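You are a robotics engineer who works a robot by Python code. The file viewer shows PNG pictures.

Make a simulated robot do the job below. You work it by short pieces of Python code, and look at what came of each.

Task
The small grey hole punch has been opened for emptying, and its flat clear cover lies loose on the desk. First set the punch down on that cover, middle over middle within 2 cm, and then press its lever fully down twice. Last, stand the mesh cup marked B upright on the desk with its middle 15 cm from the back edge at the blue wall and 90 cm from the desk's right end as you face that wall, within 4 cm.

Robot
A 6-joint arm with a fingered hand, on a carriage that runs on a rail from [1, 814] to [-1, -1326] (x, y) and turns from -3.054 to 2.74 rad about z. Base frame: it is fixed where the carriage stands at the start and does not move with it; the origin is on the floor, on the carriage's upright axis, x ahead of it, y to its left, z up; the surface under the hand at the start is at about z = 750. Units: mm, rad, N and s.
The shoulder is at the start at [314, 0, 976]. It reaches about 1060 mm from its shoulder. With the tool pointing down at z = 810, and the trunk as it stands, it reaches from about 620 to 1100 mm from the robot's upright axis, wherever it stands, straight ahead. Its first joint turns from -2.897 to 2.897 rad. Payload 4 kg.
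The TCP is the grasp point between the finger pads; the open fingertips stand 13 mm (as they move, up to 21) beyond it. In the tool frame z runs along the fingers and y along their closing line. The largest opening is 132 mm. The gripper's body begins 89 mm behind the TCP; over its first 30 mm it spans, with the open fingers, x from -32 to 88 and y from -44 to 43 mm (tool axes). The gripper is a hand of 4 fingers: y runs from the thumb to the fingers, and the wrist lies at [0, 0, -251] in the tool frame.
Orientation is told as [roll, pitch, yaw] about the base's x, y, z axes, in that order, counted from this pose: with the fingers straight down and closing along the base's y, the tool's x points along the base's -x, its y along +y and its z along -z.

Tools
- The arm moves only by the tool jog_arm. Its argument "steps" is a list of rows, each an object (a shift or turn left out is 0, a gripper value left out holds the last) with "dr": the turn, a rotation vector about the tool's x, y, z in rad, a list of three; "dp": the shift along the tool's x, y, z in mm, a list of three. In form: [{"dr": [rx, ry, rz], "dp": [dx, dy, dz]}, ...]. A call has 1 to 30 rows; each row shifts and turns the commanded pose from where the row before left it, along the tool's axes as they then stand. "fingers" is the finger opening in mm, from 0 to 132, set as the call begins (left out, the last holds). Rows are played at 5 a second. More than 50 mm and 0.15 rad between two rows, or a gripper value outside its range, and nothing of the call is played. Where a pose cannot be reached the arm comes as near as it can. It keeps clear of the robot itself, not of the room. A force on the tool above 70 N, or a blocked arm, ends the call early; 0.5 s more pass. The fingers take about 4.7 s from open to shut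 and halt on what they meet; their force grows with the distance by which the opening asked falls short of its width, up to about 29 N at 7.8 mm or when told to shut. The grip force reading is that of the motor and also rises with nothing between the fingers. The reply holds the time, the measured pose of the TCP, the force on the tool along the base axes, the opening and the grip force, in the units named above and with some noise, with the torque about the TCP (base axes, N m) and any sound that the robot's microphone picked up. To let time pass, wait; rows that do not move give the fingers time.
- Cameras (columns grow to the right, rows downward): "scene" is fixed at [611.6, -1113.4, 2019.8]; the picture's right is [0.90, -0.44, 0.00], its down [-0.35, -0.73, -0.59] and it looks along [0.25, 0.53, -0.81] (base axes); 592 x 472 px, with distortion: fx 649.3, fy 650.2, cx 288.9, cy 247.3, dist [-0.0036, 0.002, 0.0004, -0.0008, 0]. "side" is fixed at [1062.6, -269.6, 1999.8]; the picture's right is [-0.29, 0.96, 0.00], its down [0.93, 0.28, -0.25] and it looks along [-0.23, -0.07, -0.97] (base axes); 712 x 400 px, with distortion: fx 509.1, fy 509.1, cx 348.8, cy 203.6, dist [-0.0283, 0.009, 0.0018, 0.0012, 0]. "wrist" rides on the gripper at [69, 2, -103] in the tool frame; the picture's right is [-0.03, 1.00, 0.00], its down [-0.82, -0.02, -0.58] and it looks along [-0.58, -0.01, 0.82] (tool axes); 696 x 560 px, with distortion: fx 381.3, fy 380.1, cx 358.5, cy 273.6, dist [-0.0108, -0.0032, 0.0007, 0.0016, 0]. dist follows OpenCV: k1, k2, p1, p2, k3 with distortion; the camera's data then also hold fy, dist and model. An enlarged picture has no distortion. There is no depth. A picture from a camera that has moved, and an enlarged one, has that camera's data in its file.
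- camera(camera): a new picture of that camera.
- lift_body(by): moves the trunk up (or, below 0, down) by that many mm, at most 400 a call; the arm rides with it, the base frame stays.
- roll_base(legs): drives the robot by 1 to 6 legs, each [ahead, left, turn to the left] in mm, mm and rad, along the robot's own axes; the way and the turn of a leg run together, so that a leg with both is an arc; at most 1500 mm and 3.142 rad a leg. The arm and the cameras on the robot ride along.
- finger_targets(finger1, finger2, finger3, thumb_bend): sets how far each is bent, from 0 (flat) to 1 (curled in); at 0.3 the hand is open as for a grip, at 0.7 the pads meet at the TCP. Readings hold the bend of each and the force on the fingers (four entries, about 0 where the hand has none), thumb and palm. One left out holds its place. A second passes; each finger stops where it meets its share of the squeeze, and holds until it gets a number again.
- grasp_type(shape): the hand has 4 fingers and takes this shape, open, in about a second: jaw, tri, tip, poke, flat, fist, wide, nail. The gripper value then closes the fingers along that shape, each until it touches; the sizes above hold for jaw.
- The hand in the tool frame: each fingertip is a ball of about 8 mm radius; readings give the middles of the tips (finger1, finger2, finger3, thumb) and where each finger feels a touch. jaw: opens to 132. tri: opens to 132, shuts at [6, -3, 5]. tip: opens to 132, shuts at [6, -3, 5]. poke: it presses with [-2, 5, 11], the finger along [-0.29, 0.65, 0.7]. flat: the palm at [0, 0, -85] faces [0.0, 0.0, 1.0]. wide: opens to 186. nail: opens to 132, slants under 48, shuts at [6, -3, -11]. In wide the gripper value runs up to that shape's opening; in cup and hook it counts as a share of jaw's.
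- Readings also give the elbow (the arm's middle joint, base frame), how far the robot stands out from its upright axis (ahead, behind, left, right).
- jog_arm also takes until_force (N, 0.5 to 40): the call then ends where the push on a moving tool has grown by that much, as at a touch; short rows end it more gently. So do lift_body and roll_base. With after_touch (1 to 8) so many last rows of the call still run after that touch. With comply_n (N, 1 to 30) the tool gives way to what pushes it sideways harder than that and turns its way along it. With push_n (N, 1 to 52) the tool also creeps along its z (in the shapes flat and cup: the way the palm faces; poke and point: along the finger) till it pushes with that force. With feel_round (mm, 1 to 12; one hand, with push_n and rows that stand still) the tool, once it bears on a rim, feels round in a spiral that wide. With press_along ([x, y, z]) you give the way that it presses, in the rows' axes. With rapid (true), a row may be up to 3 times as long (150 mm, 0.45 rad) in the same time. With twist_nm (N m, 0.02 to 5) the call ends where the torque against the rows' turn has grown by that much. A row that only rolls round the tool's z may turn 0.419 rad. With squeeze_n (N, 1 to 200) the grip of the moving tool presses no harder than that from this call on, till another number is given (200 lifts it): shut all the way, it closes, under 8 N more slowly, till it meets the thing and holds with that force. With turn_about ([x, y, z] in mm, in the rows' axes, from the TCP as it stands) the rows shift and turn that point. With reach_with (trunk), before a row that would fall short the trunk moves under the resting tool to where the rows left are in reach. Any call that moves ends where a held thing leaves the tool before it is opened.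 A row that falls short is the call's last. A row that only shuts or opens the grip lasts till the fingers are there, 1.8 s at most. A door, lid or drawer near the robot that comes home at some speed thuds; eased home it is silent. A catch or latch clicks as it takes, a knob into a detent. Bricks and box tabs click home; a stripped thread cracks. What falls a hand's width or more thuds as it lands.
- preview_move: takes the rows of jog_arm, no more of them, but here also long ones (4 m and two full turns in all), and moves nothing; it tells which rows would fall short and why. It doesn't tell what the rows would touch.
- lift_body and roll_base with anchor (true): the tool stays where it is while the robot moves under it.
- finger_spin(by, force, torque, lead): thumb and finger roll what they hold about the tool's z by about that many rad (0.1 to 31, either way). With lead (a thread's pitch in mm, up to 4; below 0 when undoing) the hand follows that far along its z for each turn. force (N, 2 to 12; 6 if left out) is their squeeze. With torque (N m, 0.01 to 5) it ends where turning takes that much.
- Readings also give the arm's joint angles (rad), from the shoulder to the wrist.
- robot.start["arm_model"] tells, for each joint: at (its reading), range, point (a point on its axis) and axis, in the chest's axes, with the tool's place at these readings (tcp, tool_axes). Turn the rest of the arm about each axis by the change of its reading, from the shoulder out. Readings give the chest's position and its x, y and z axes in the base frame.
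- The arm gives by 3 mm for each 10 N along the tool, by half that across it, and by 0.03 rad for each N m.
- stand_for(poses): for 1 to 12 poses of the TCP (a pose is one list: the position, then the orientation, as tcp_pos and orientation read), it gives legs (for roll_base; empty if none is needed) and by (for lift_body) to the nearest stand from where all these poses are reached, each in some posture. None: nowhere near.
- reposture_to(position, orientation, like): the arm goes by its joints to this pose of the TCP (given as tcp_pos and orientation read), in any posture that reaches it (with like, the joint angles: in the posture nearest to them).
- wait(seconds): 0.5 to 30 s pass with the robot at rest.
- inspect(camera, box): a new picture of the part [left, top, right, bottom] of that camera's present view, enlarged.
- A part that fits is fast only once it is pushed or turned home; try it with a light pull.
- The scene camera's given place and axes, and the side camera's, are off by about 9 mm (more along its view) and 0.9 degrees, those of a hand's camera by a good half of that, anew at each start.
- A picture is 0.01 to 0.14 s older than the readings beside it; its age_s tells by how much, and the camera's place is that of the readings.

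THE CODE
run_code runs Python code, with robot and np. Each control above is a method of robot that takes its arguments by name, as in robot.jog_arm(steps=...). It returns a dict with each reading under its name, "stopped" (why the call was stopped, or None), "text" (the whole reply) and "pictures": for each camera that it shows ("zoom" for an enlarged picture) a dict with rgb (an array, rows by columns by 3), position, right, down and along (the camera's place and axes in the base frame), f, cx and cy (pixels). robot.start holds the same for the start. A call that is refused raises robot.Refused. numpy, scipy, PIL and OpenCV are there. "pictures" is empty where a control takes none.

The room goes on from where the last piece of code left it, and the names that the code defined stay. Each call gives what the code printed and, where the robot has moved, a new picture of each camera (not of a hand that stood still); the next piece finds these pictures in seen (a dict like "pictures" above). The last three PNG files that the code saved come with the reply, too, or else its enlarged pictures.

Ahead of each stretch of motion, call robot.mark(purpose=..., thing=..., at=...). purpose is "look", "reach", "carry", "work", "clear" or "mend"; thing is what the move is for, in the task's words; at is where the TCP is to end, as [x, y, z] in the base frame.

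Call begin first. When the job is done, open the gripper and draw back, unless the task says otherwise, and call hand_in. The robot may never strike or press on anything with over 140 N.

Request:
begin()

```text
The code runs in /workdir/runs/start0.
time_s: 0.0
tcp_pos: [694.8, -278.2, 993.6]
orientation: [-0.001, -0.002, 0.0]
force: [-1.0, 0.1, -0.2]
ft_torque: [-0.01, 0.01, 0.0]
gripper_width: 132.2
grip_force: 0.0
shape: jaw
bend: [0.3, 0.3, 0.3, 0.3]
finger forces: [0.1, 0.0, 0.0, 0.1, 0.0, 0.0]
fingertips: [[17.9, 74.6, 5.1], [-17.6, 74.1, 4.8], [-17.5, -73.9, 4.7], [17.8, -74.2, 4.9]]
joint angles: [0.63, 0.192, 0.0, 1.862, 0.0, 1.086, -2.201]
elbow: [410.7, -68.1, 1382.1]
trunk travel left (down, up): [-290.0, 338.0]
robot x, y, heading: [2.6, 1.9, -0.004]
stands out: [756.0, 300.0, 1044.0, 1557.0]
chest position: [314.6, -0.6, 975.3]
chest axes: [[1.0, 0.0, 0.0], [0.0, 1.0, 0.0], [0.0, 0.0, 1.0]]
at 0 s; pictures: scene, wrist, side
```

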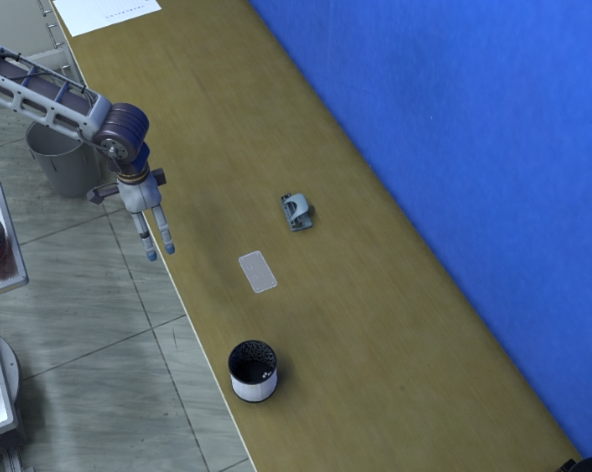

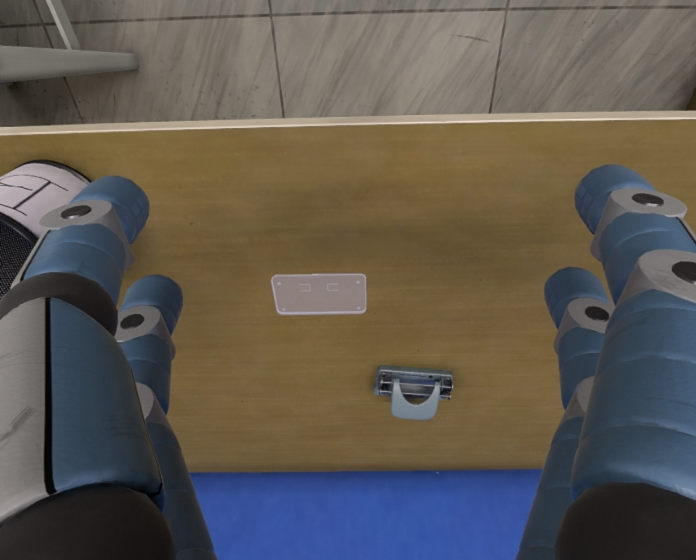

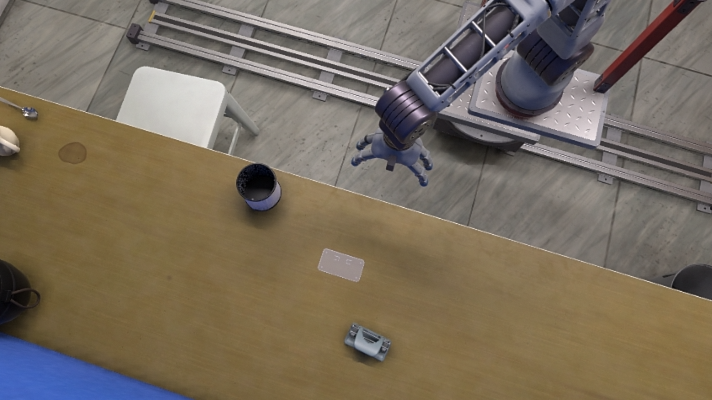

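```python
print(robot.start.keys())
for k,v in robot.start.items():
    if k not in('pictures',): print(k, v)
for c,p in robot.start['pictures'].items():
    print(c,{k:(v if k!='rgb' else v.shape) for k,v in p.items()})
from PIL import Image
def save(p,name): Image.fromarray(np.asarray(p['rgb']).astype(np.uint8)).save(name)
z1=robot.inspect(camera='scene',box=[256,180,336,244])['pictures']['zoom']; save(z1,'z1.png')
z2=robot.inspect(camera='side',box=[310,308,430,376])['pictures']['zoom']; save(z2,'z2.png')
z3=robot.inspect(camera='wrist',box=[355,345,475,441])['pictures']['zoom']; save(z3,'z3.png')
print({k:(v if k!='rgb' else v.shape) for k,v in z1.items()})
```

```text
dict_keys(['stopped', 'text', 'time_s', 'tcp_pos', 'orientation', 'force', 'ft_torque', 'gripper_width', 'grip_force', 'shape', 'bend', 'finger forces', 'fingertips', 'joint angles', 'elbow', 'trunk travel left (down, up)', 'robot x, y, heading', 'stands out', 'chest position', 'chest axes', 'pictures', 'arm_model'])
stopped None
text time_s: 0.0
tcp_pos: [694.8, -278.2, 993.6]
orientation: [-0.001, -0.002, 0.0]
force: [-1.0, 0.1, -0.2]
ft_torque: [-0.01, 0.01, 0.0]
gripper_width: 132.2
grip_force: 0.0
shape: jaw
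bend: [0.3, 0.3, 0.3, 0.3]
finger forces: [0.1, 0.0, 0.0, 0.1, 0.0, 0.0]
fingertips: [[17.9, 74.6, 5.1], [-17.6, 74.1, 4.8], [-17.5, -73.9, 4.7], [17.8, -74.2, 4.9]]
joint angles: [0.63, 0.192, 0.0, 1.862, 0.0, 1.086, -2.201]
elbow: [410.7, -68.1, 1382.1]
trunk travel left (down, up): [-290.0, 338.0]
robot x, y, heading: [2.6, 1.9, -0.004]
stands out: [756.0, 300.0, 1044.0, 1557.0]
chest position: [314.6, -0.6, 975.3]
chest axes: [[1.0, 0.0, 0.0], [0.0, 1.0, 0.0], [0.0, 0.0, 1.0]]
time_s 0.0
tcp_pos [694.8, -278.2, 993.6]
orientation [-0.001, -0.002, 0.0]
force [-1.0, 0.1, -0.2]
ft_torque [-0.01, 0.01, 0.0]
gripper_width 132.2
grip_force 0.0
shape jaw
bend [0.3, 0.3, 0.3, 0.3]
finger forces [0.1, 0.0, 0.0, 0.1, 0.0, 0.0]
fingertips [[17.9, 74.6, 5.1], [-17.6, 74.1, 4.8], [-17.5, -73.9, 4.7], [17.8, -74.2, 4.9]]
joint angles [0.63, 0.192, 0.0, 1.862, 0.0, 1.086, -2.201]
elbow [410.7, -68.1, 1382.1]
trunk travel left (down, up) [-290.0, 338.0]
robot x, y, heading [2.6, 1.9, -0.004]
stands out [756.0, 300.0, 1044.0, 1557.0]
chest position [314.6, -0.6, 975.3]
chest axes [[1.0, 0.0, 0.0], [0.0, 1.0, 0.0], [0.0, 0.0, 1.0]]
arm_model {'at': [0.62937, 0.19286, 0.0, 1.86262, 0.0, 1.08612, -2.20016], 'range': [[-2.86234, 2.86234], [-1.46608, 2.05949], [0.0, 0.0], [0.03491, 2.56563], [-2.86234, 2.86234], [-2.00713, 2.00713], [-3.00197, 3.00197]], 'point': [[0.0, 0.0, -162.5], [0.0, 0.0, 0.0], [19.7, -14.3, 124.8], [97.4, -71.0, 408.5], [198.6, -144.6, 387.8], [381.5, -277.8, 268.7], [381.5, -277.8, 198.7]], 'axis': [[0.0, 0.0, -1.0], [0.5887, 0.8084, 0.0], [0.0, 0.0, 0.0], [0.5887, 0.8084, 0.0], [0.7153, -0.5209, -0.4659], [0.5886, 0.8084, 0.0], [0.0, 0.0, -1.0]], 'slides': [False, False, False, False, False, False, False], 'tcp': [381.5, -277.8, 17.4], 'tool_axes': [[-1.0, 0.0, 0.0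], [0.0, 1.0, 0.0], [0.0, 0.0, -1.0]]}
scene {'position': array([  611.6, -1113.4,  2019.8]), 'right': array([ 0.9002, -0.4355,  0.    ]), 'down': array([-0.3532, -0.73  , -0.5851]), 'along': array([ 0.2548,  0.5267, -0.811 ]), 'f': 649.3, 'cx': 288.9, 'cy': 247.3, 'fy': 650.2, 'dist': array([-0.0036,  0.002 ,  0.0004, -0.0008,  0.    ]), 'model': 'radial', 'age_s': 0.097, 'rgb': (472, 592, 3)}
wrist {'position': array([ 624.8, -276.3, 1094.2]), 'right': array([ 0.025 ,  0.9997, -0.0013]), 'down': array([ 0.8158, -0.0197,  0.5781]), 'along': array([ 0.5779, -0.0156, -0.8159]), 'f': 381.3, 'cx': 358.5, 'cy': 273.6, 'fy': 380.1, 'dist': array([-0.0108, -0.0032,  0.0007,  0.0016,  0.    ]), 'model': 'radial', 'age_s': 0.035, 'rgb': (560, 696, 3)}
side {'position': array([1062.6, -269.6, 1999.8]), 'right': array([-0.2935,  0.956 ,  0.    ]), 'down': array([ 0.9266,  0.2845, -0.2459]), 'along': array([-0.235 , -0.0722, -0.9693]), 'f': 509.1, 'cx': 348.8, 'cy': 203.6, 'fy': 509.1, 'dist': array([-0.0283,  0.009 ,  0.0018,  0.0012,  0.    ]), 'model': 'radial', 'age_s': 0.081, 'rgb': (400, 712, 3)}
{'position': array([  611.6, -1113.4,  2019.8]), 'right': array([ 0.9002, -0.4355,  0.    ]), 'down': array([-0.3532, -0.73  , -0.5851]), 'along': array([ 0.2548,  0.5267, -0.811 ]), 'f': 4806.3, 'cx': 243.1, 'cy': 498.9, 'age_s': 0.097, 'rgb': (476, 592, 3)}
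at 0 s; pictures: z1.png, z2.png, z3.png
```

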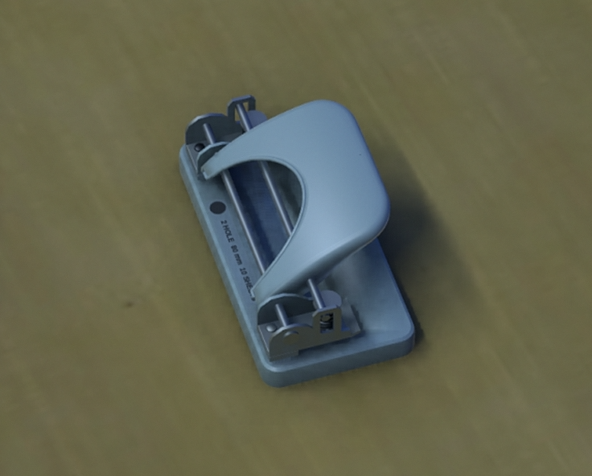

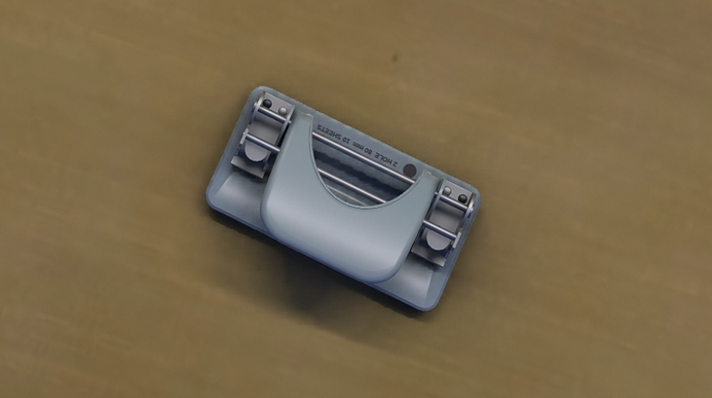

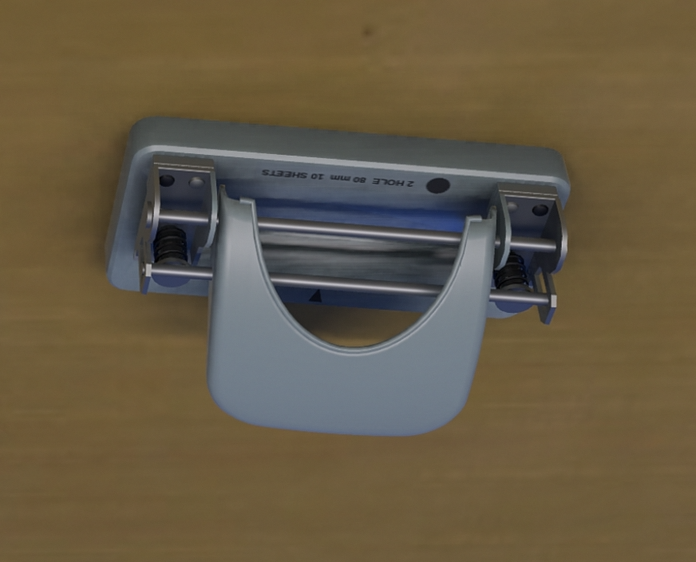

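```python
c1=robot.inspect(camera='scene',box=[218,238,298,302])['pictures']['zoom']; save(c1,'z1.png')
c2=robot.inspect(camera='side',box=[282,231,402,299])['pictures']['zoom']; save(c2,'z2.png')
c3=robot.inspect(camera='wrist',box=[260,246,380,342])['pictures']['zoom']; save(c3,'z3.png')
```

```text
at 0 s; pictures: z1.png, z2.png, z3.png
```

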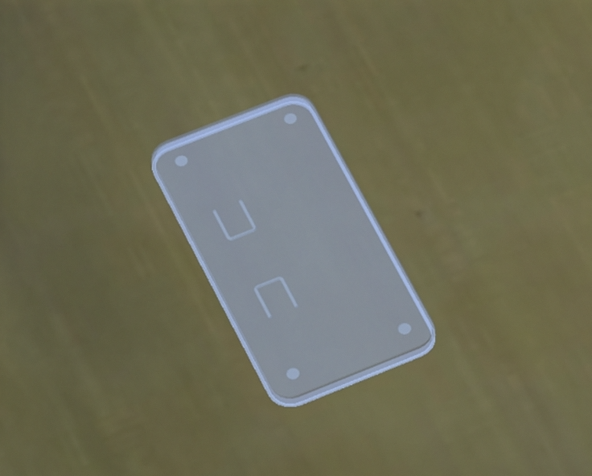

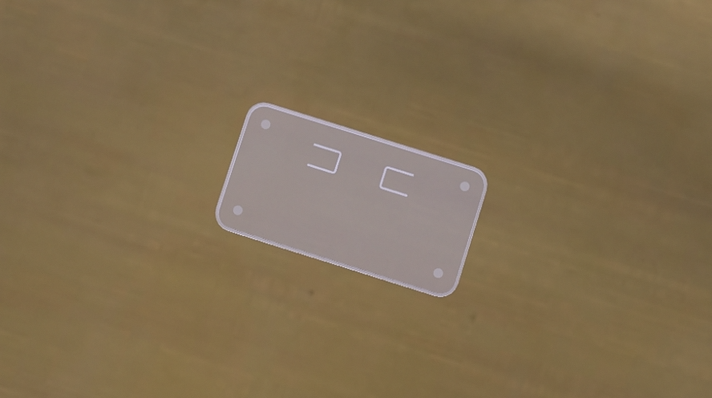

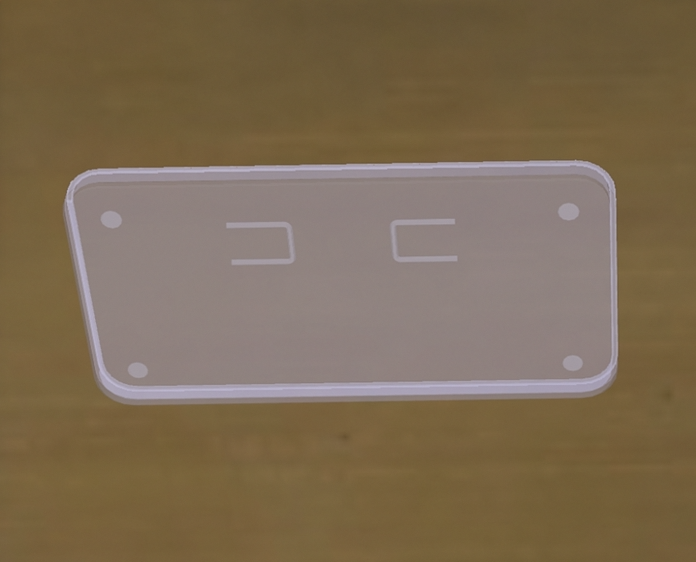

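```python
m1=robot.inspect(camera='scene',box=[203,330,303,410])['pictures']['zoom']; save(m1,'z1.png')
m2=robot.inspect(camera='side',box=[200,153,320,221])['pictures']['zoom']; save(m2,'z2.png')
m3=robot.inspect(camera='wrist',box=[0,140,200,300])['pictures']['zoom']; save(m3,'z3.png')
```

```text
at 0 s; pictures: z1.png, z2.png, z3.png
```

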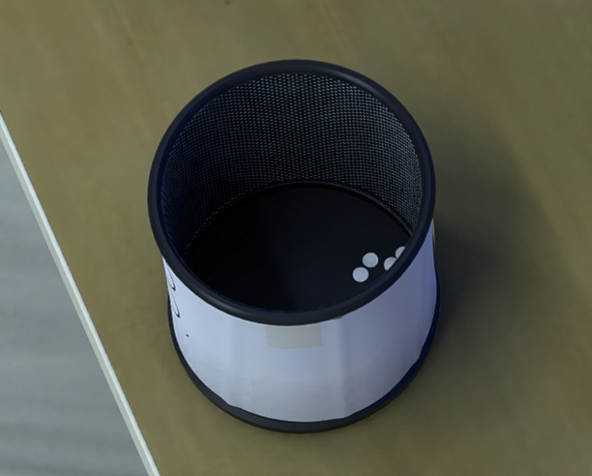

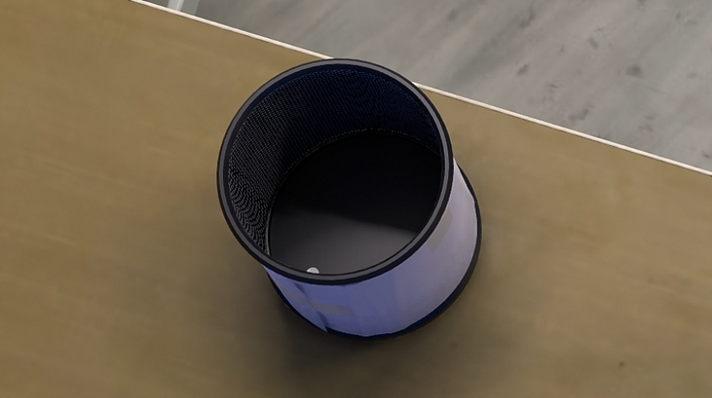

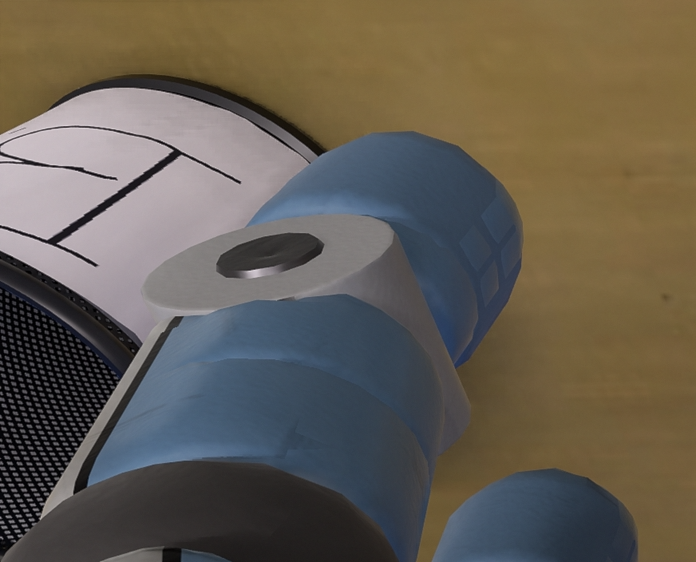

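```python
a=robot.inspect(camera='side',box=[0,60,240,195])['pictures']['zoom']; save(a,'z1.png')
b=robot.inspect(camera='side',box=[0,240,284,400])['pictures']['zoom']; save(b,'z2.png')
c=robot.inspect(camera='scene',box=[0,0,296,236])['pictures']['zoom']; save(c,'z3.png')
import cv2
def ray(p,u,v):
    if 'dist' in p and p['dist'] is not None:
        K=np.array([[p['f'],0,p['cx']],[0,p.get('fy',p['f']),p['cy']],[0,0,1]])
        x,y=cv2.undistortPoints(np.array([[[u,v]]],float),K,np.array(p['dist']))[0,0]
    else:
        x=(u-p['cx'])/p['f']; y=(v-p['cy'])/p.get('fy',p['f'])
    d=np.array(p['along'])+x*np.array(p['right'])+y*np.array(p['down'])
    return np.array(p['position'],float), d/np.linalg.norm(d)
def onz(p,u,v,z):
    o,d=ray(p,u,v); return o+d*(z-o[2])/d[2]
def tri(*obs):
    A=np.zeros((3,3));b=np.zeros(3);R=[]
    for p,u,v in obs:
        o,d=ray(p,u,v);M=np.eye(3)-np.outer(d,d);A+=M;b+=M@o;R.append((o,M))
    X=np.linalg.solve(A,b)
    return X,[round(float(np.linalg.norm(M@(X-o))),1) for o,M in R]
def proj(p,X):
    d=np.array(X,float)-p['position']; z=d@p['along']; x=d@p['right']/z; y=d@p['down']/z
    if 'dist' in p:
        k1,k2,p1,p2,k3=p['dist']; r2=x*x+y*y; s=1+k1*r2+k2*r2*r2+k3*r2**3
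        x,y=x*s+2*p1*x*y+p2*(r2+2*x*x), y*s+p1*(r2+2*y*y)+2*p2*x*y
    return np.array([p['cx']+p['f']*x,p['cy']+p.get('fy',p['f'])*y])
np.set_printoptions(precision=1,suppress=True)
S0=robot.start['pictures']
# cover dots
dots={'nearR':((293,373.5),(265.5,124.5),(111,219)),'nearL':((181,160.5),(464.5,186.5),(568.5,212)),'farL':((290,118.5),(438,273),(572.5,363)),'farR':((404.5,328.5),(237.5,210),(137.5,370)),
 'spot1':((419,214),(311,292),(344,437)),'spot2':((302,68),(473,317),(668,395))}
for k,(a_,b_,c_) in dots.items():
    print(k,tri((c1,*a_),(c2,*b_),(c3,*c_)), onz(c1,*a_,751),onz(c2,*b_,751),onz(c3,*c_,751))
print(onz(S0['side'],0,87,750),onz(S0['side'],0,335,750),onz(S0['side'],711,300,750))
```

```text
nearR (array([ 890.5, -372.9,  750.6]), [9.4, 7.4, 8.9]) [ 894.6 -362.9  751. ] [ 894.6 -379.   751. ] [ 879.2 -372.6  751. ]
nearL (array([ 891.1, -283.8,  750. ]), [9.7, 8.1, 8.6]) [ 895.3 -273.5  751. ] [ 895.1 -291.   751. ] [ 879.7 -283.8  751. ]
farL (array([ 929.6, -284. ,  750. ]), [9.6, 7.9, 8.2]) [ 933.6 -273.7  751. ] [ 933.1 -291.1  751. ] [ 918.  -283.9  751. ]
farR (array([ 928.9, -373.1,  750.8]), [9.3, 7.2, 8.4]) [ 932.9 -362.9  751. ] [ 932.6 -379.3  751. ] [ 917.8 -372.8  751. ]
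spot1 (array([ 952.5, -333.2,  746.1]), [9.4, 7.4, 8.1]) [ 955.4 -325.6  751. ] [ 956.2 -339.5  751. ] [ 937.1 -332.2  751. ]
spot2 (array([ 942.5, -264.4,  745.7]), [9.6, 8.2, 8.1]) [ 945.4 -257.   751. ] [ 946.2 -271.9  751. ] [ 927.1 -264.5  751. ]
[  724. -1372.   750.] [ 1317.3 -1071.1   750. ] [731.2 552.8 750. ]
at 0 s; pictures: z1.png, z2.png, z3.png
```

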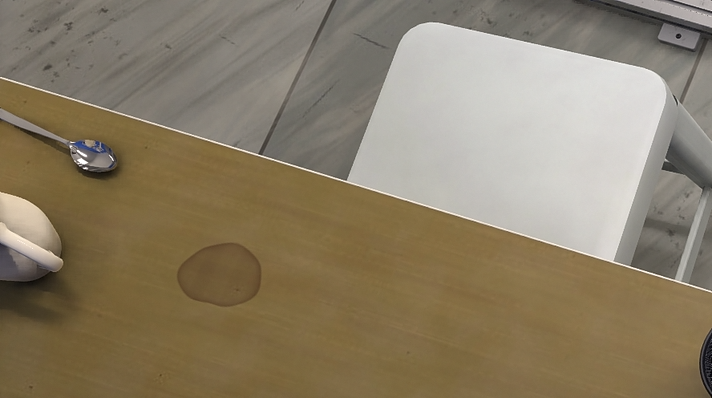

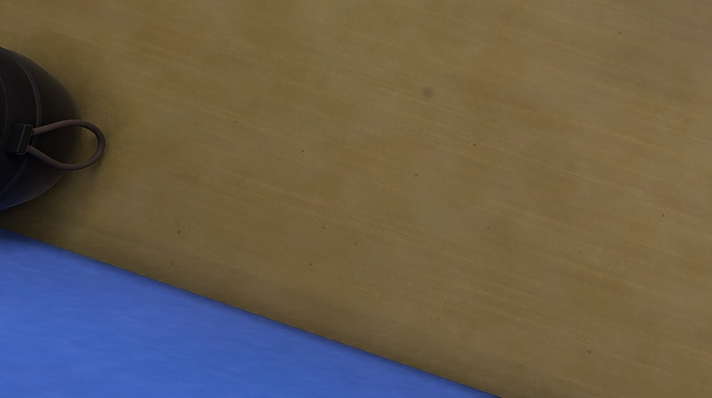

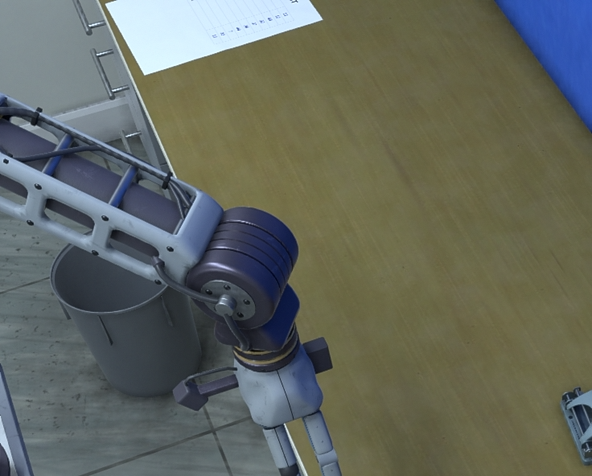

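```python
h1=robot.inspect(camera='scene',box=[100,185,200,265])['pictures']['zoom']; save(h1,'z1.png')
h2=robot.inspect(camera='side',box=[332,124,452,192])['pictures']['zoom']; save(h2,'z2.png')
from scipy.spatial.transform import Rotation as Rot
R0=np.diag([-1.,1,-1])
def Rof(o): return Rot.from_euler('xyz',o).as_matrix()@R0
st=robot.start
tips=[np.array(st['tcp_pos'])+Rof(st['orientation'])@np.array(t) for t in st['fingertips']]
for t in tips: print(t,proj(h1,t),proj(h2,t),proj(S0['wrist'],t))
```

```text
[ 676.9 -203.6  988.4] [144.5 128.1] [594.3 214.9] [603.  207.7]
[ 712.4 -204.1  988.8] [242.9  94.1] [567.8 304.4] [567.9 299.1]
[ 712.3 -352.1  989. ] [384.6 405.6] [170.5 188.6] [156.1 306.9]
[ 677.  -352.4  988.7] [282.4 445.3] [197.7 100.7] [118.1 219.5]
at 0 s; pictures: z1.png, z2.png
```

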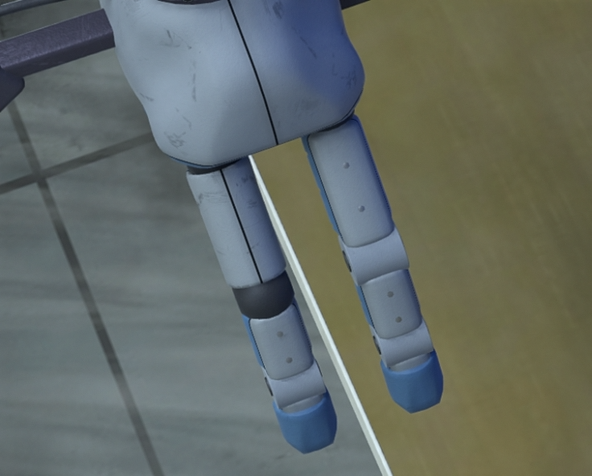

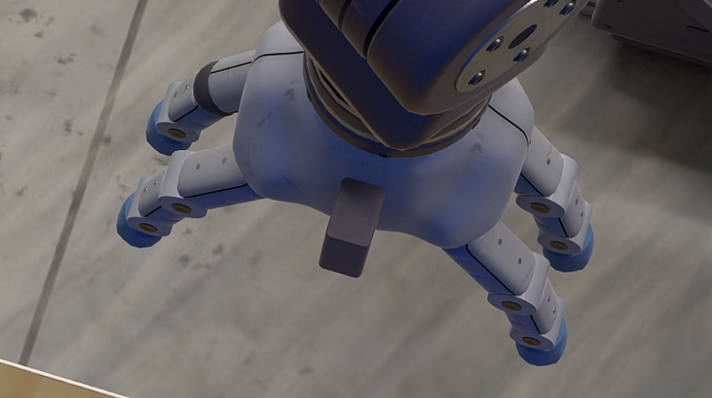

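```python
from scipy.optimize import least_squares
# observations: name -> list of (cam, pic, u, v, sigma_px)
OBS={}
def add(n,cam,p,u,v,s=1.5): OBS.setdefault(n,[]).append((cam,p,u,v,s))
for k,(a_,b_,c_) in dots.items():
    add(k,'scene',c1,*a_);add(k,'side',c2,*b_);add(k,'wrist',c3,*c_)
add('pdot','scene',z1,217,207.5);add('pdot','side',z2,409.5,171);add('pdot','wrist',z3,438,185.5)
add('rivR','side',z2,267,103.5);add('rivR','wrist',z3,166.5,181)
add('rivL','side',z2,462.5,199);add('rivL','wrist',z3,540.5,210.5);add('rivL','scene',z1,199,147,3)
add('spot3','scene',z1,129,304);add('spot3','side',z2,394.5,58);add('spot3','wrist',z3,367,32)
KNOWN={}
for i,(uv) in enumerate([(568,250),(541,343),(139,226),(168,134)]):
    add('tip%d'%i,'side',h2,*uv,5); KNOWN['tip%d'%i]=tips[i]
add('tip2','scene',h1,414,386,5);add('tip3','scene',h1,308,426,5)
for i,uv in enumerate([(612,203),(574,297),(153,305),(114,213)]): add('tip%d'%i,'wrist',S0['wrist'],*uv,6)
ONDESK=['spot1','spot2','spot3']
CAMS=['scene','side','wrist']
def corr(p,c):
    q=dict(p); A=np.array([p['right'],p['down'],p['along']]).T
    B=A@Rot.from_rotvec(c[3:]).as_matrix()
    q['position']=np.array(p['position'])+A@c[:3]; q['right'],q['down'],q['along']=B.T
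    return q
def BA(zs=3.,z0=750):
    global CAL,PTS,ZD
    names=list(OBS)
    X0=[KNOWN[n] if n in KNOWN else (tri(*[(p,u,v) for _,p,u,v,_ in OBS[n]])[0] if len(OBS[n])>1 else onz(*OBS[n][0][1:4],750)) for n in names]
    def res(x):
        c={k:x[6*i:6*i+6]*[1,1,1,1e-3,1e-3,1e-3] for i,k in enumerate(CAMS)}; zd=x[18]; X=x[19:].reshape(-1,3); r=[]
        for k in CAMS:
            s=0.55 if k=='wrist' else 1
            r+=list(c[k]/(s*np.array([5,5,8,.009,.009,.009])))
        r.append((zd-z0)/zs)
        for n,P in zip(names,X):
            for cam,p,u,v,s in OBS[n]: r+=list((proj(corr(p,c[cam]),P)-[u,v])/s)
            if n in KNOWN: r+=list((P-KNOWN[n])/1.)
            if n in ONDESK: r.append((P[2]-zd)/0.3)
        return np.array(r)
    s=least_squares(res,np.r_[np.zeros(18),750,np.ravel(X0)])
    x=s.x; CAL={k:x[6*i:6*i+6]*[1,1,1,1e-3,1e-3,1e-3] for i,k in enumerate(CAMS)}; ZD=x[18]
    PTS=dict(zip(names,x[19:].reshape(-1,3)))
    C=np.sqrt(np.diag(np.linalg.inv(s.jac.T@s.jac)))
    print('cost',s.cost,len(s.fun),'desk',ZD,C[18]); print(x[:18].reshape(3,6))
    for n,e in zip(names,C[19:].reshape(-1,3)): print(n,PTS[n],e)
BA()
Z1,Z2,Z3=corr(z1,CAL['scene']),corr(z2,CAL['side']),corr(z3,CAL['wrist'])
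for n,p in zip(['z1.png','z2.png','z3.png'],[z1,z2,z3]):
    im=Image.fromarray(p['rgb'].astype(np.uint8))
    box={'z1.png':(160,70,440,400),'z2.png':(190,70,500,330),'z3.png':(90,100,590,450)}[n]
    s={'z1.png':3,'z2.png':3,'z3.png':2}[n]
    im.crop(box).resize(((box[2]-box[0])*s,(box[3]-box[1])*s),Image.LANCZOS).save(n)
```

```text
cost 5.002280035008708 112 desk 750.7768159631054 1.8933443296763768
[[-0.8 -2.2  4.1 -8.8 -6.9  4.6]
 [ 1.8 -4.1  0.   7.6  7.8 -1.1]
 [-0.6  0.9  1.3 -2.2  1.5  0.8]]
nearR [ 878.5 -371.5  755. ] [1.5 1.3 1.8]
nearL [ 878.9 -283.6  755.3] [1.4 1.3 1.9]
farL [ 916.8 -283.8  755.1] [1.5 1.4 1.9]
farR [ 916.4 -371.7  755.1] [1.6 1.4 1.9]
spot1 [ 939.6 -332.3  750.8] [1.6 1.4 1.9]
spot2 [ 929.6 -264.5  750.8] [1.6 1.4 1.9]
pdot [1035.4 -191.   759.7] [1.9 1.8 2.1]
rivR [1027.1 -253.8  764. ] [1.9 1.7 2.1]
rivL [1039.8 -167.8  763.8] [2.  1.8 2.1]
spot3 [ 994.  -208.9  750.8] [1.8 1.6 1.9]
tip0 [ 676.8 -203.2  988.6] [0.9 0.9 0.9]
tip1 [ 712.7 -203.7  988.8] [0.9 0.9 0.9]
tip2 [ 712.6 -352.6  988.8] [0.8 0.8 0.9]
tip3 [ 676.6 -352.8  988.6] [0.8 0.8 0.9]
at 0 s; pictures: z1.png, z2.png, z3.png
```

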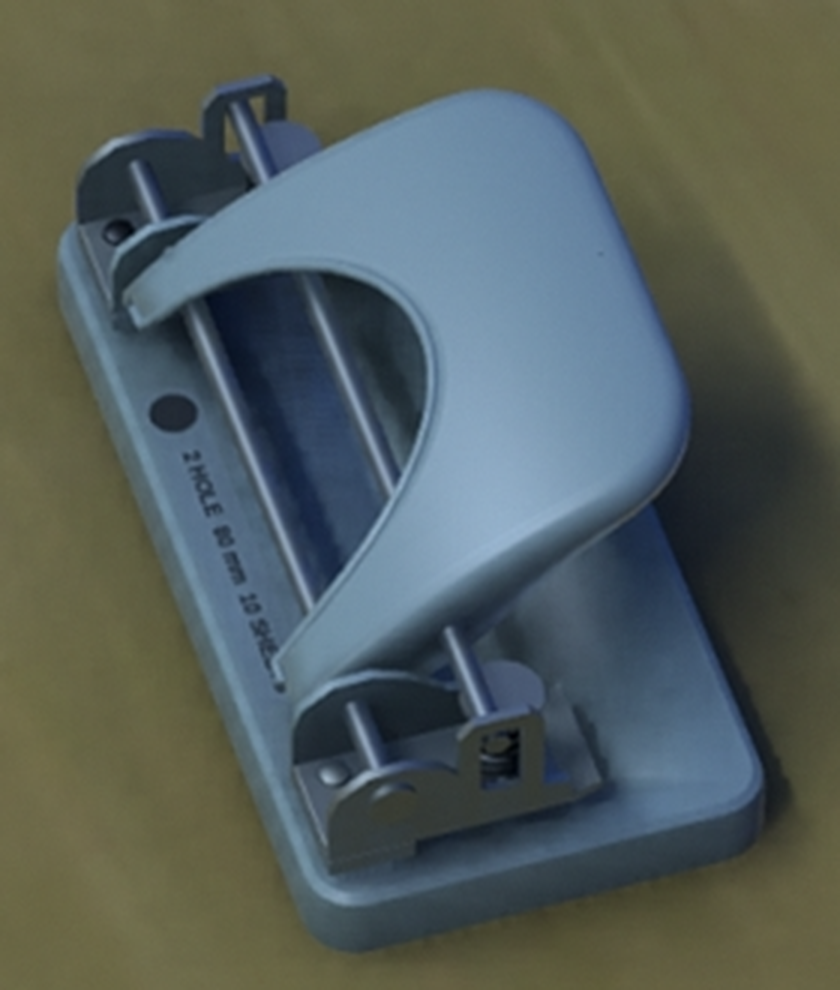

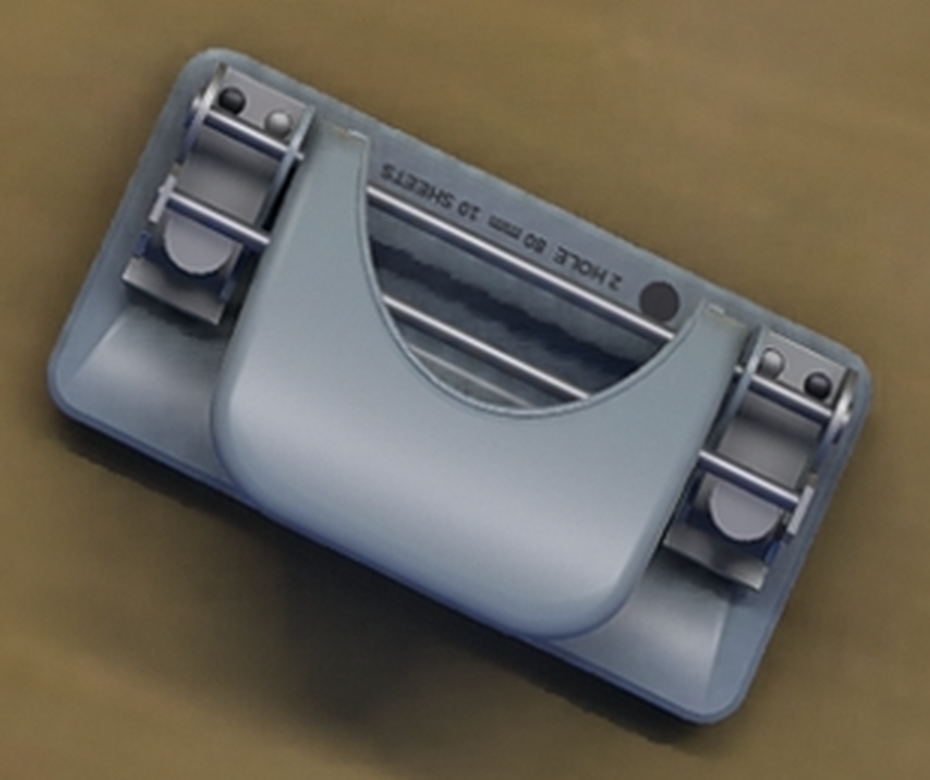

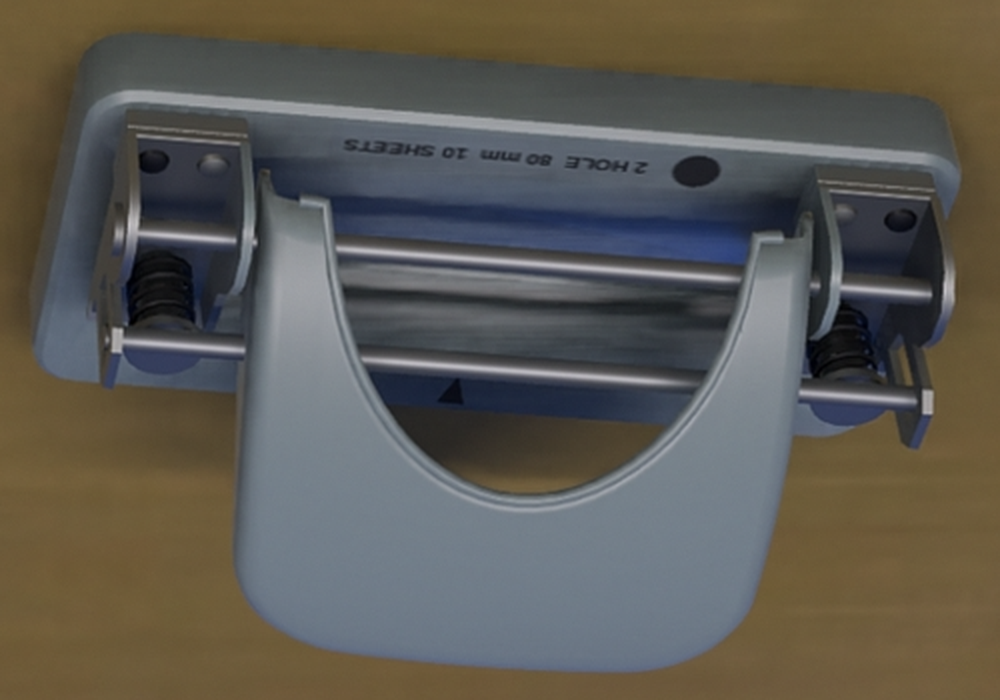

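```python
f1=lambda u,v:(Z1,160+(u+.5)/3-.5,70+(v+.5)/3-.5)
f2=lambda u,v:(Z2,190+(u+.5)/3-.5,70+(v+.5)/3-.5)
f3=lambda u,v:(Z3,90+(u+.5)/2-.5,100+(v+.5)/2-.5)
# base outline from side view at z=759
edges={'hinge':[(260,66),(840,340)],'left':[(868,415),(750,680)],'far':[(680,714),(85,424)],'right':[(55,355),(180,75)]}
E={k:[onz(*f2(*q),757 if k=='far' else 759) for q in v] for k,v in edges.items()}
for k,v in E.items(): d=v[1]-v[0]; print(k,v,np.degrees(np.arctan2(d[1],d[0])))
d=PTS['rivL']-PTS['rivR']; ey=np.r_[d[:2],0]/np.linalg.norm(d[:2]); ex=np.array([ey[1],-ey[0],0]); pyaw=np.arctan2(ex[1],ex[0]); print('yaw',pyaw,np.degrees(pyaw))
xs=[np.mean(E[k],0)@ex for k in('hinge','far')]; ys=[np.mean(E[k],0)@ey for k in('right','left')]
PC=ex*np.mean(xs)+ey*np.mean(ys); PC[2]=ZD; print('centre',PC,np.diff(xs),np.diff(ys))
loc=lambda P:np.array([(P-PC)@ex,(P-PC)@ey,P[2]-ZD])
for n,o in {'hingeR':[f1(393,803),f2(197,108),f3(118,230)],'hingeL':[f2(848,420),f3(950,292)],
 'slotTopR':[f1(497,718),f2(160,203),f3(116,340)],'slotTopL':[f1(243,84),f2(803,510),f3(927,402)],
 'cutout':[f1(418,322),f2(478,410),f3(528,503)],
 'levR':[f1(281,655),f2(362,138),f3(326,202)],'levL':[f1(138,322),f2(706,303),f3(755,237)],
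 }.items():
    X,e=tri(*o); print(n,X,loc(X),e)
# lever front edge: wrist silhouette ray and side silhouette ray in the punch's x-z plane
for nm,q in {'wrist':f3(500,666),'side':f2(400,582),'scene':f1(640,262)}.items():
    print(nm,[loc(onz(*q,ZD+h)) for h in (45,50,55,60,65)])
CC=np.mean([PTS[k] for k in('nearR','nearL','farL','farR')],0); d=PTS['nearL']+PTS['farL']-PTS['nearR']-PTS['farR']; print('cover',CC,np.arctan2(-d[0],d[1]))
```

```text
hinge [array([1021.4, -251.6,  759. ]), array([1033. , -166.3,  759. ])] 82.29095513436997
left [array([1041.2, -160. ,  759. ]), array([1078.7, -165.8,  759. ])] -8.775532924176717
far [array([1085.7, -173.4,  757. ]), array([1073.2, -260.5,  757. ])] -98.14344774410463
right [array([1065.8, -267. ,  759. ]), array([1025.7, -261.6,  759. ])] 172.30562601936828
yaw -0.1472697813578225 -8.43793692161764
centre [1053.2 -213.7  750.8] [52.9] [102.4]
hingeR [1029.7 -258.4  771. ] [-16.7 -47.7  20.3] [0.4, 0.2, 0.3]
hingeL [1042.8 -163.5  771.4] [-17.7  48.1  20.7] [0.0, 0.0]
slotTopR [1042.5 -258.6  777.2] [ -4.  -46.   26.4] [0.9, 0.9, 0.6]
slotTopL [1055.9 -165.9  777.4] [-4.3 47.6 26.6] [1.1, 0.7, 0.8]
cutout [1055.8 -212.4  788.8] [ 2.4  1.7 38. ] [0.5, 0.6, 0.5]
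levR [1027.  -235.3  770.6] [-22.7 -25.2  19.8] [0.7, 0.7, 0.6]
levL [1033.8 -185.9  770.6] [-23.3  24.6  19.8] [0.2, 0.2, 0.4]
wrist [array([23.4,  1.6, 45. ]), array([16.1, -0.5, 50. ]), array([ 8.8, -2.6, 55. ]), array([ 1.5, -4.7, 60. ]), array([-5.9, -6.9, 65. ])]
side [array([26.5,  1.8, 45. ]), array([26.5,  1.6, 50. ]), array([26.4,  1.3, 55. ]), array([26.4,  1.1, 60. ]), array([26.3,  0.9, 65. ])]
scene [array([25.8, -3.5, 45. ]), array([24.5, -7.4, 50. ]), array([ 23.1, -11.3,  55. ]), array([ 21.8, -15.1,  60. ]), array([ 20.4, -19. ,  65. ])]
cover [ 897.6 -327.6  755.1] -0.0047517435173138455
at 0 s; pictures: none, as the robot has not moved
```

```python
from scipy.spatial.transform import Slerp
LAST=robot.start
def show(r):
    global LAST; LAST=r
    print({k:r.get(k) for k in('stopped','time_s','tcp_pos','orientation','force','ft_torque','gripper_width','grip_force','finger forces','fingertips','joint angles','robot x, y, heading')})
    for l in r['text'].split('\n'):
        if ':' not in l or l.split(':')[0] not in robot.start: print('  >',l)
    return r
def cur(): return np.array(LAST['tcp_pos'],float),Rof(LAST['orientation'])
def rows_from(poses,start=None):
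    p,R=start or cur(); rows=[]
    for q,Q in poses:
        rows.append({'dp':[float(x) for x in R.T@(np.array(q)-p)],'dr':[float(x) for x in Rot.from_matrix(R.T@Q).as_rotvec()]}); p,R=np.array(q,float),Q
    return rows
def bez(P,t):
    P=[np.array(p,float) for p in P]
    while len(P)>1: P=[(1-t)*a+t*b for a,b in zip(P[:-1],P[1:])]
    return P[0]
def path(ctrl,Rend=None,v=38,w=0.11,rwin=(0,1),start=None,n=None):
    p,R=start or cur(); Rend=R if Rend is None else Rend
    C=np.array([bez([p]+list(ctrl),t) for t in np.linspace(0,1,300)]); s=np.r_[0,np.cumsum(np.linalg.norm(np.diff(C,axis=0),axis=1))]
    ang=np.linalg.norm(Rot.from_matrix(R.T@Rend).as_rotvec())
    n=n or int(np.ceil(max(s[-1]/v,ang/w/(rwin[1]-rwin[0]))))+2
    wt=np.minimum(1,np.minimum(np.arange(1,n+1),np.arange(n,0,-1))/3); u=np.cumsum(wt)/wt.sum()
    sl=Slerp([0,1],Rot.from_matrix([R,Rend]))
    return [(np.array([np.interp(x*s[-1],s,C[:,i]) for i in range(3)]),sl(np.clip((x-rwin[0])/(rwin[1]-rwin[0]),0,1)).as_matrix()) for x in u]
pyaw=-0.142
P1=path([[PC[0]-40,PC[1]-5,950],[PC[0],PC[1],835]],Rof([0,0,pyaw]))
print(len(P1))
print(robot.preview_move(steps=rows_from(P1+[([PC[0],PC[1],768],Rof([0,0,pyaw]))]))['text'])
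Ssc,Ssi,Swr=[corr(S0[k],CAL[k]) for k in CAMS]
print('back',onz(Ssi,0,335,ZD),onz(Ssi,190,398,ZD),onz(Ssc,248,0,ZD),onz(Ssc,580,455,ZD),onz(Swr,200,473,ZD),onz(Swr,530,469,ZD))
print('front',onz(Ssi,0,87,ZD),onz(Ssi,711,300,ZD))
M1,M2=corr(m1,CAL['scene']),corr(m2,CAL['side'])
print(tri((M1,292,192),(M2,335.5,171.5)))
```

```text
13
every row is in reach
fingertips at the last pose, as now bent (base frame): [[1046.0, -137.0, 762.0], [1082.0, -142.0, 762.0], [1061.0, -289.0, 762.0], [1025.0, -284.0, 762.0]]
back [ 1299.  -1060.1   750.8] [1295.1 -571.1  750.8] [1305.4  655.3  750.8] [1287.3 -991.4  750.8] [1299.5 -576.   750.8] [1298.8    6.4  750.8]
front [  707.3 -1362.6   750.8] [713.5 565.5 750.8]
(array([ 780.5, -574.3,  843.8]), [0.1, 0.1])
at 0 s; pictures: scene, wrist, side
```

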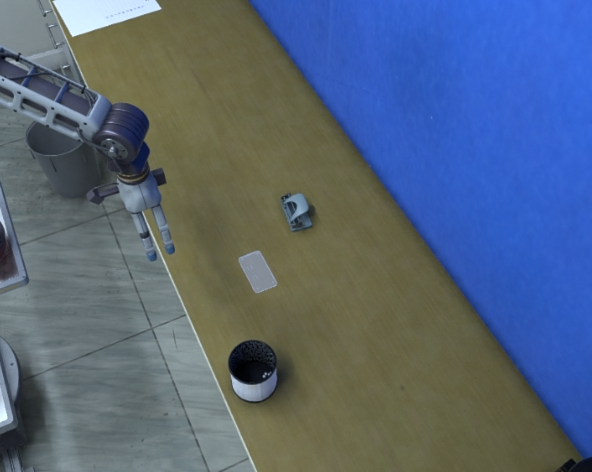

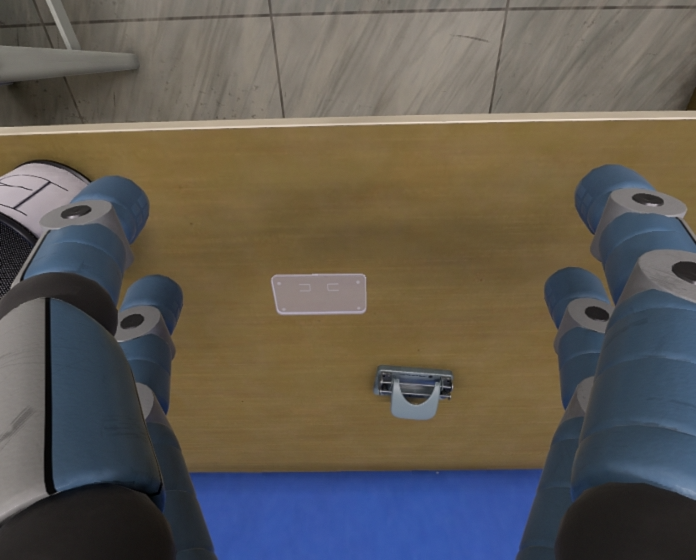

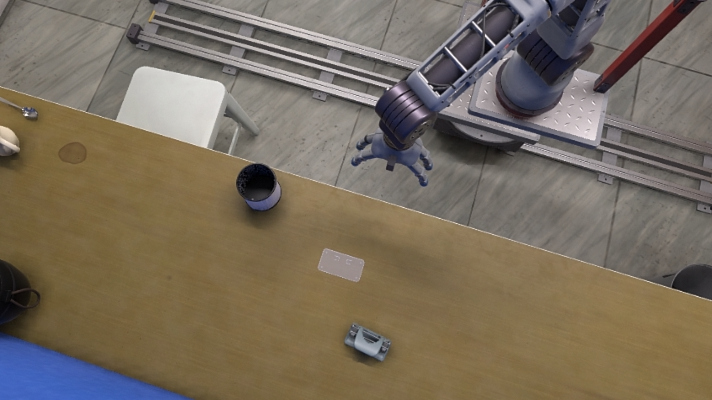

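```python
robot.mark(purpose='reach',thing='small grey hole punch',at=[float(PC[0]),float(PC[1]),769.])
P1=path([[PC[0]-25,PC[1]-4,945],[PC[0],PC[1],815]],Rof([0,0,pyaw]),v=36)
r=show(robot.jog_arm(steps=rows_from(P1),fingers=118))
W1=r['pictures']['wrist']
```

```text
{'stopped': None, 'time_s': 3.2, 'tcp_pos': [1053.5, -212.4, 812.8], 'orientation': [-0.002, 0.005, -0.14], 'force': [0.4, 0.7, 0.1], 'ft_torque': [0.0, 0.03, 0.04], 'gripper_width': 118.1, 'grip_force': 0.1, 'finger forces': [0.0, 0.0, 0.1, 0.0, 0.1, 0.0], 'fingertips': [[17.5, 66.4, 4.8], [-18.5, 67.2, 5.1], [-17.8, -67.0, 4.8], [17.9, -67.1, 6.3]], 'joint angles': [0.279, 1.112, 0.0, 0.731, -0.003, 1.304, -1.709], 'robot x, y, heading': [2.6, 1.9, -0.004]}
  > joints allow a turn about the tool's z of: [4.712, -1.222]
Traceback (most recent call last):
  File "code9", line 4, in <module>
    W1=r['pictures']['wrist']
       ~~~~~~~~~~~~~^^^^^^^^^
KeyError: 'wrist'
at 3 s; pictures: scene, wrist, side
```

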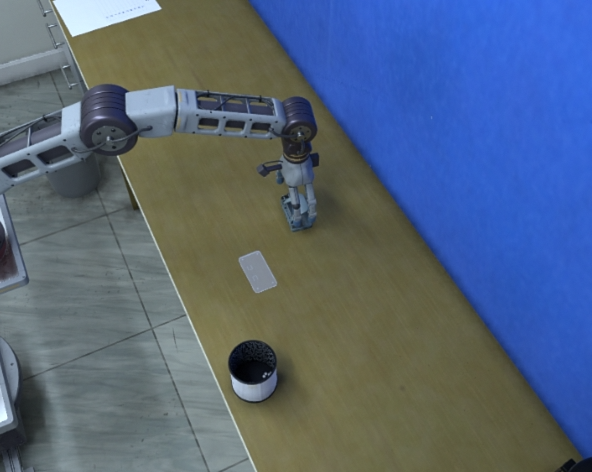

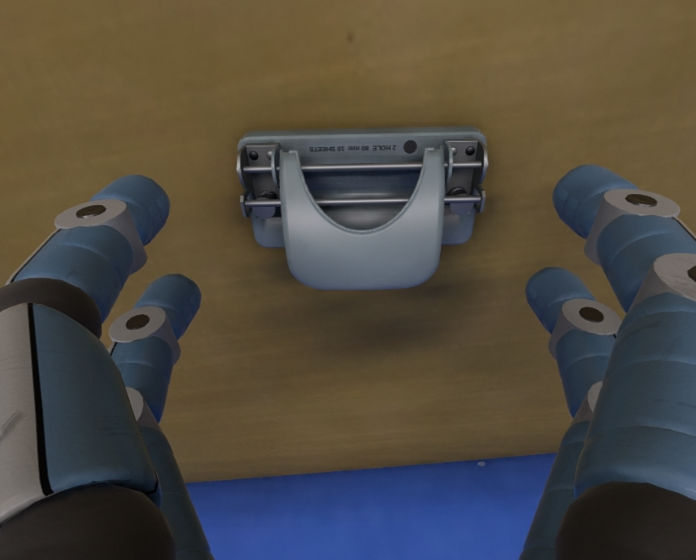

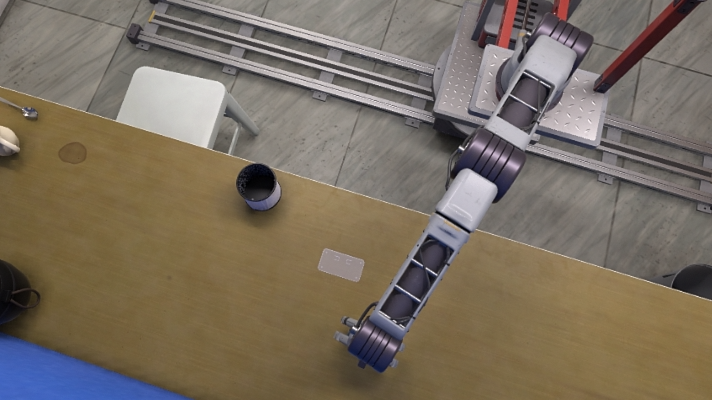

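```python
W1=seen['wrist']
w1=robot.inspect(camera='wrist',box=[200,20,530,285])['pictures']['zoom']; save(w1,'z1.png')
for n in('pdot','rivR','rivL','spot3'): print(n,proj(corr(w1,CAL['wrist']),PTS[n]))
print(W1['position'],W1['along'],w1['position'],w1['along'])
print(robot.camera(camera='wrist')['text'])
```

```text
pdot [434.4 271.6]
rivR [103.  289.6]
rivL [561.2 280.7]
spot3 [305.1  37.6]
[ 985.5 -201.5  915.8] [ 0.6 -0.1 -0.8] [ 985.5 -201.5  915.8] [ 0.6 -0.1 -0.8]
taken
at 3 s; pictures: z1.png
```

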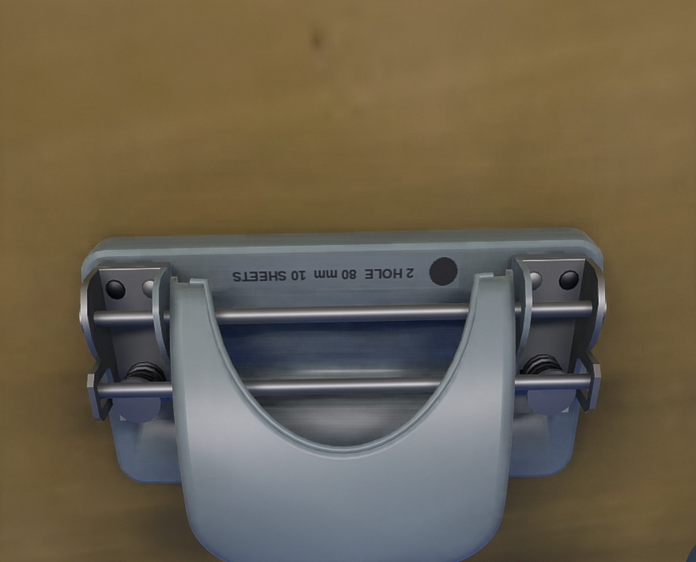

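```python
old={k:PTS[k].copy() for k in PTS}
add('pdot','wrist',w1,443,271,2);add('rivR','wrist',w1,114.5,289.5,2);add('rivL','wrist',w1,568.5,280,2);add('spot3','wrist',w1,316,39,3)
BA()
sh=np.mean([PTS[k]-old[k] for k in('pdot','rivR','rivL')],0); print(sh)
PC2=PC+sh; print(PC2)
d=PTS['rivL']-PTS['rivR']; print(np.arctan2(-d[0],d[1]))
CC=np.mean([PTS[k] for k in('nearR','nearL','farL','farR')],0); print(CC)
```

```text
cost 5.858350862482602 120 desk 749.6874144296412 1.4592747812191353
[[-0.1 -2.2  2.9 -8.5 -7.3  2.2]
 [ 1.5 -4.3 -2.3  7.   8.3 -4. ]
 [-1.1  1.3  1.2 -0.7  4.8 -1.1]]
nearR [ 879.1 -370.7  754. ] [1.  0.9 1.5]
nearL [ 879.3 -282.7  754.3] [1.  1.  1.5]
farL [ 917.3 -282.8  754.1] [1.  1.  1.5]
farR [ 917.1 -370.8  754.1] [1.  0.9 1.5]
spot1 [ 940.2 -331.3  749.7] [1.  0.9 1.5]
spot2 [ 930.1 -263.3  749.7] [1.  1.  1.5]
pdot [1036.  -189.4  758.6] [1.  1.  1.7]
rivR [1027.9 -252.3  762.8] [1.  1.  1.6]
rivL [1040.3 -166.1  762.7] [1.1 1.  1.7]
spot3 [ 994.5 -207.4  749.7] [1.  1.  1.5]
tip0 [ 676.8 -203.1  988.6] [0.9 0.9 0.9]
tip1 [ 712.6 -203.6  988.8] [0.9 0.9 0.9]
tip2 [ 712.6 -352.6  988.8] [0.8 0.8 0.9]
tip3 [ 676.7 -352.8  988.6] [0.8 0.8 0.9]
[ 0.6  1.6 -1.1]
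[1053.8 -212.   749.6]
-0.14272858695917012
[ 898.2 -326.8  754.1]
at 3 s; pictures: none, as the robot has not moved
```

```python
Rg=Rof([0,0,-0.142])
p,_=cur()
poses=[([PC2[0],PC2[1],z],Rg) for z in (808,803,798,793,788,783,778,774,770.5,768,766.5,765.3,764.3,763.4)]
r=show(robot.jog_arm(steps=rows_from(poses),until_force=3))
```

```text
{'stopped': None, 'time_s': 6.5, 'tcp_pos': [1053.8, -212.4, 763.5], 'orientation': [0.006, -0.006, -0.14], 'force': [0.0, -0.6, -0.5], 'ft_torque': [0.01, -0.02, 0.01], 'gripper_width': 118.1, 'grip_force': 0.0, 'finger forces': [0.1, 0.1, 0.0, 0.1, 0.0, 0.0], 'fingertips': [[17.5, 66.4, 4.8], [-18.5, 67.2, 5.1], [-17.8, -67.0, 4.8], [17.9, -67.1, 6.3]], 'joint angles': [0.281, 1.148, 0.0, 0.789, 0.005, 1.199, -1.712], 'robot x, y, heading': [2.6, 1.9, -0.004]}
  > joints allow a turn about the tool's z of: [4.712, -1.222]
at 6 s; pictures: scene, wrist, side
```

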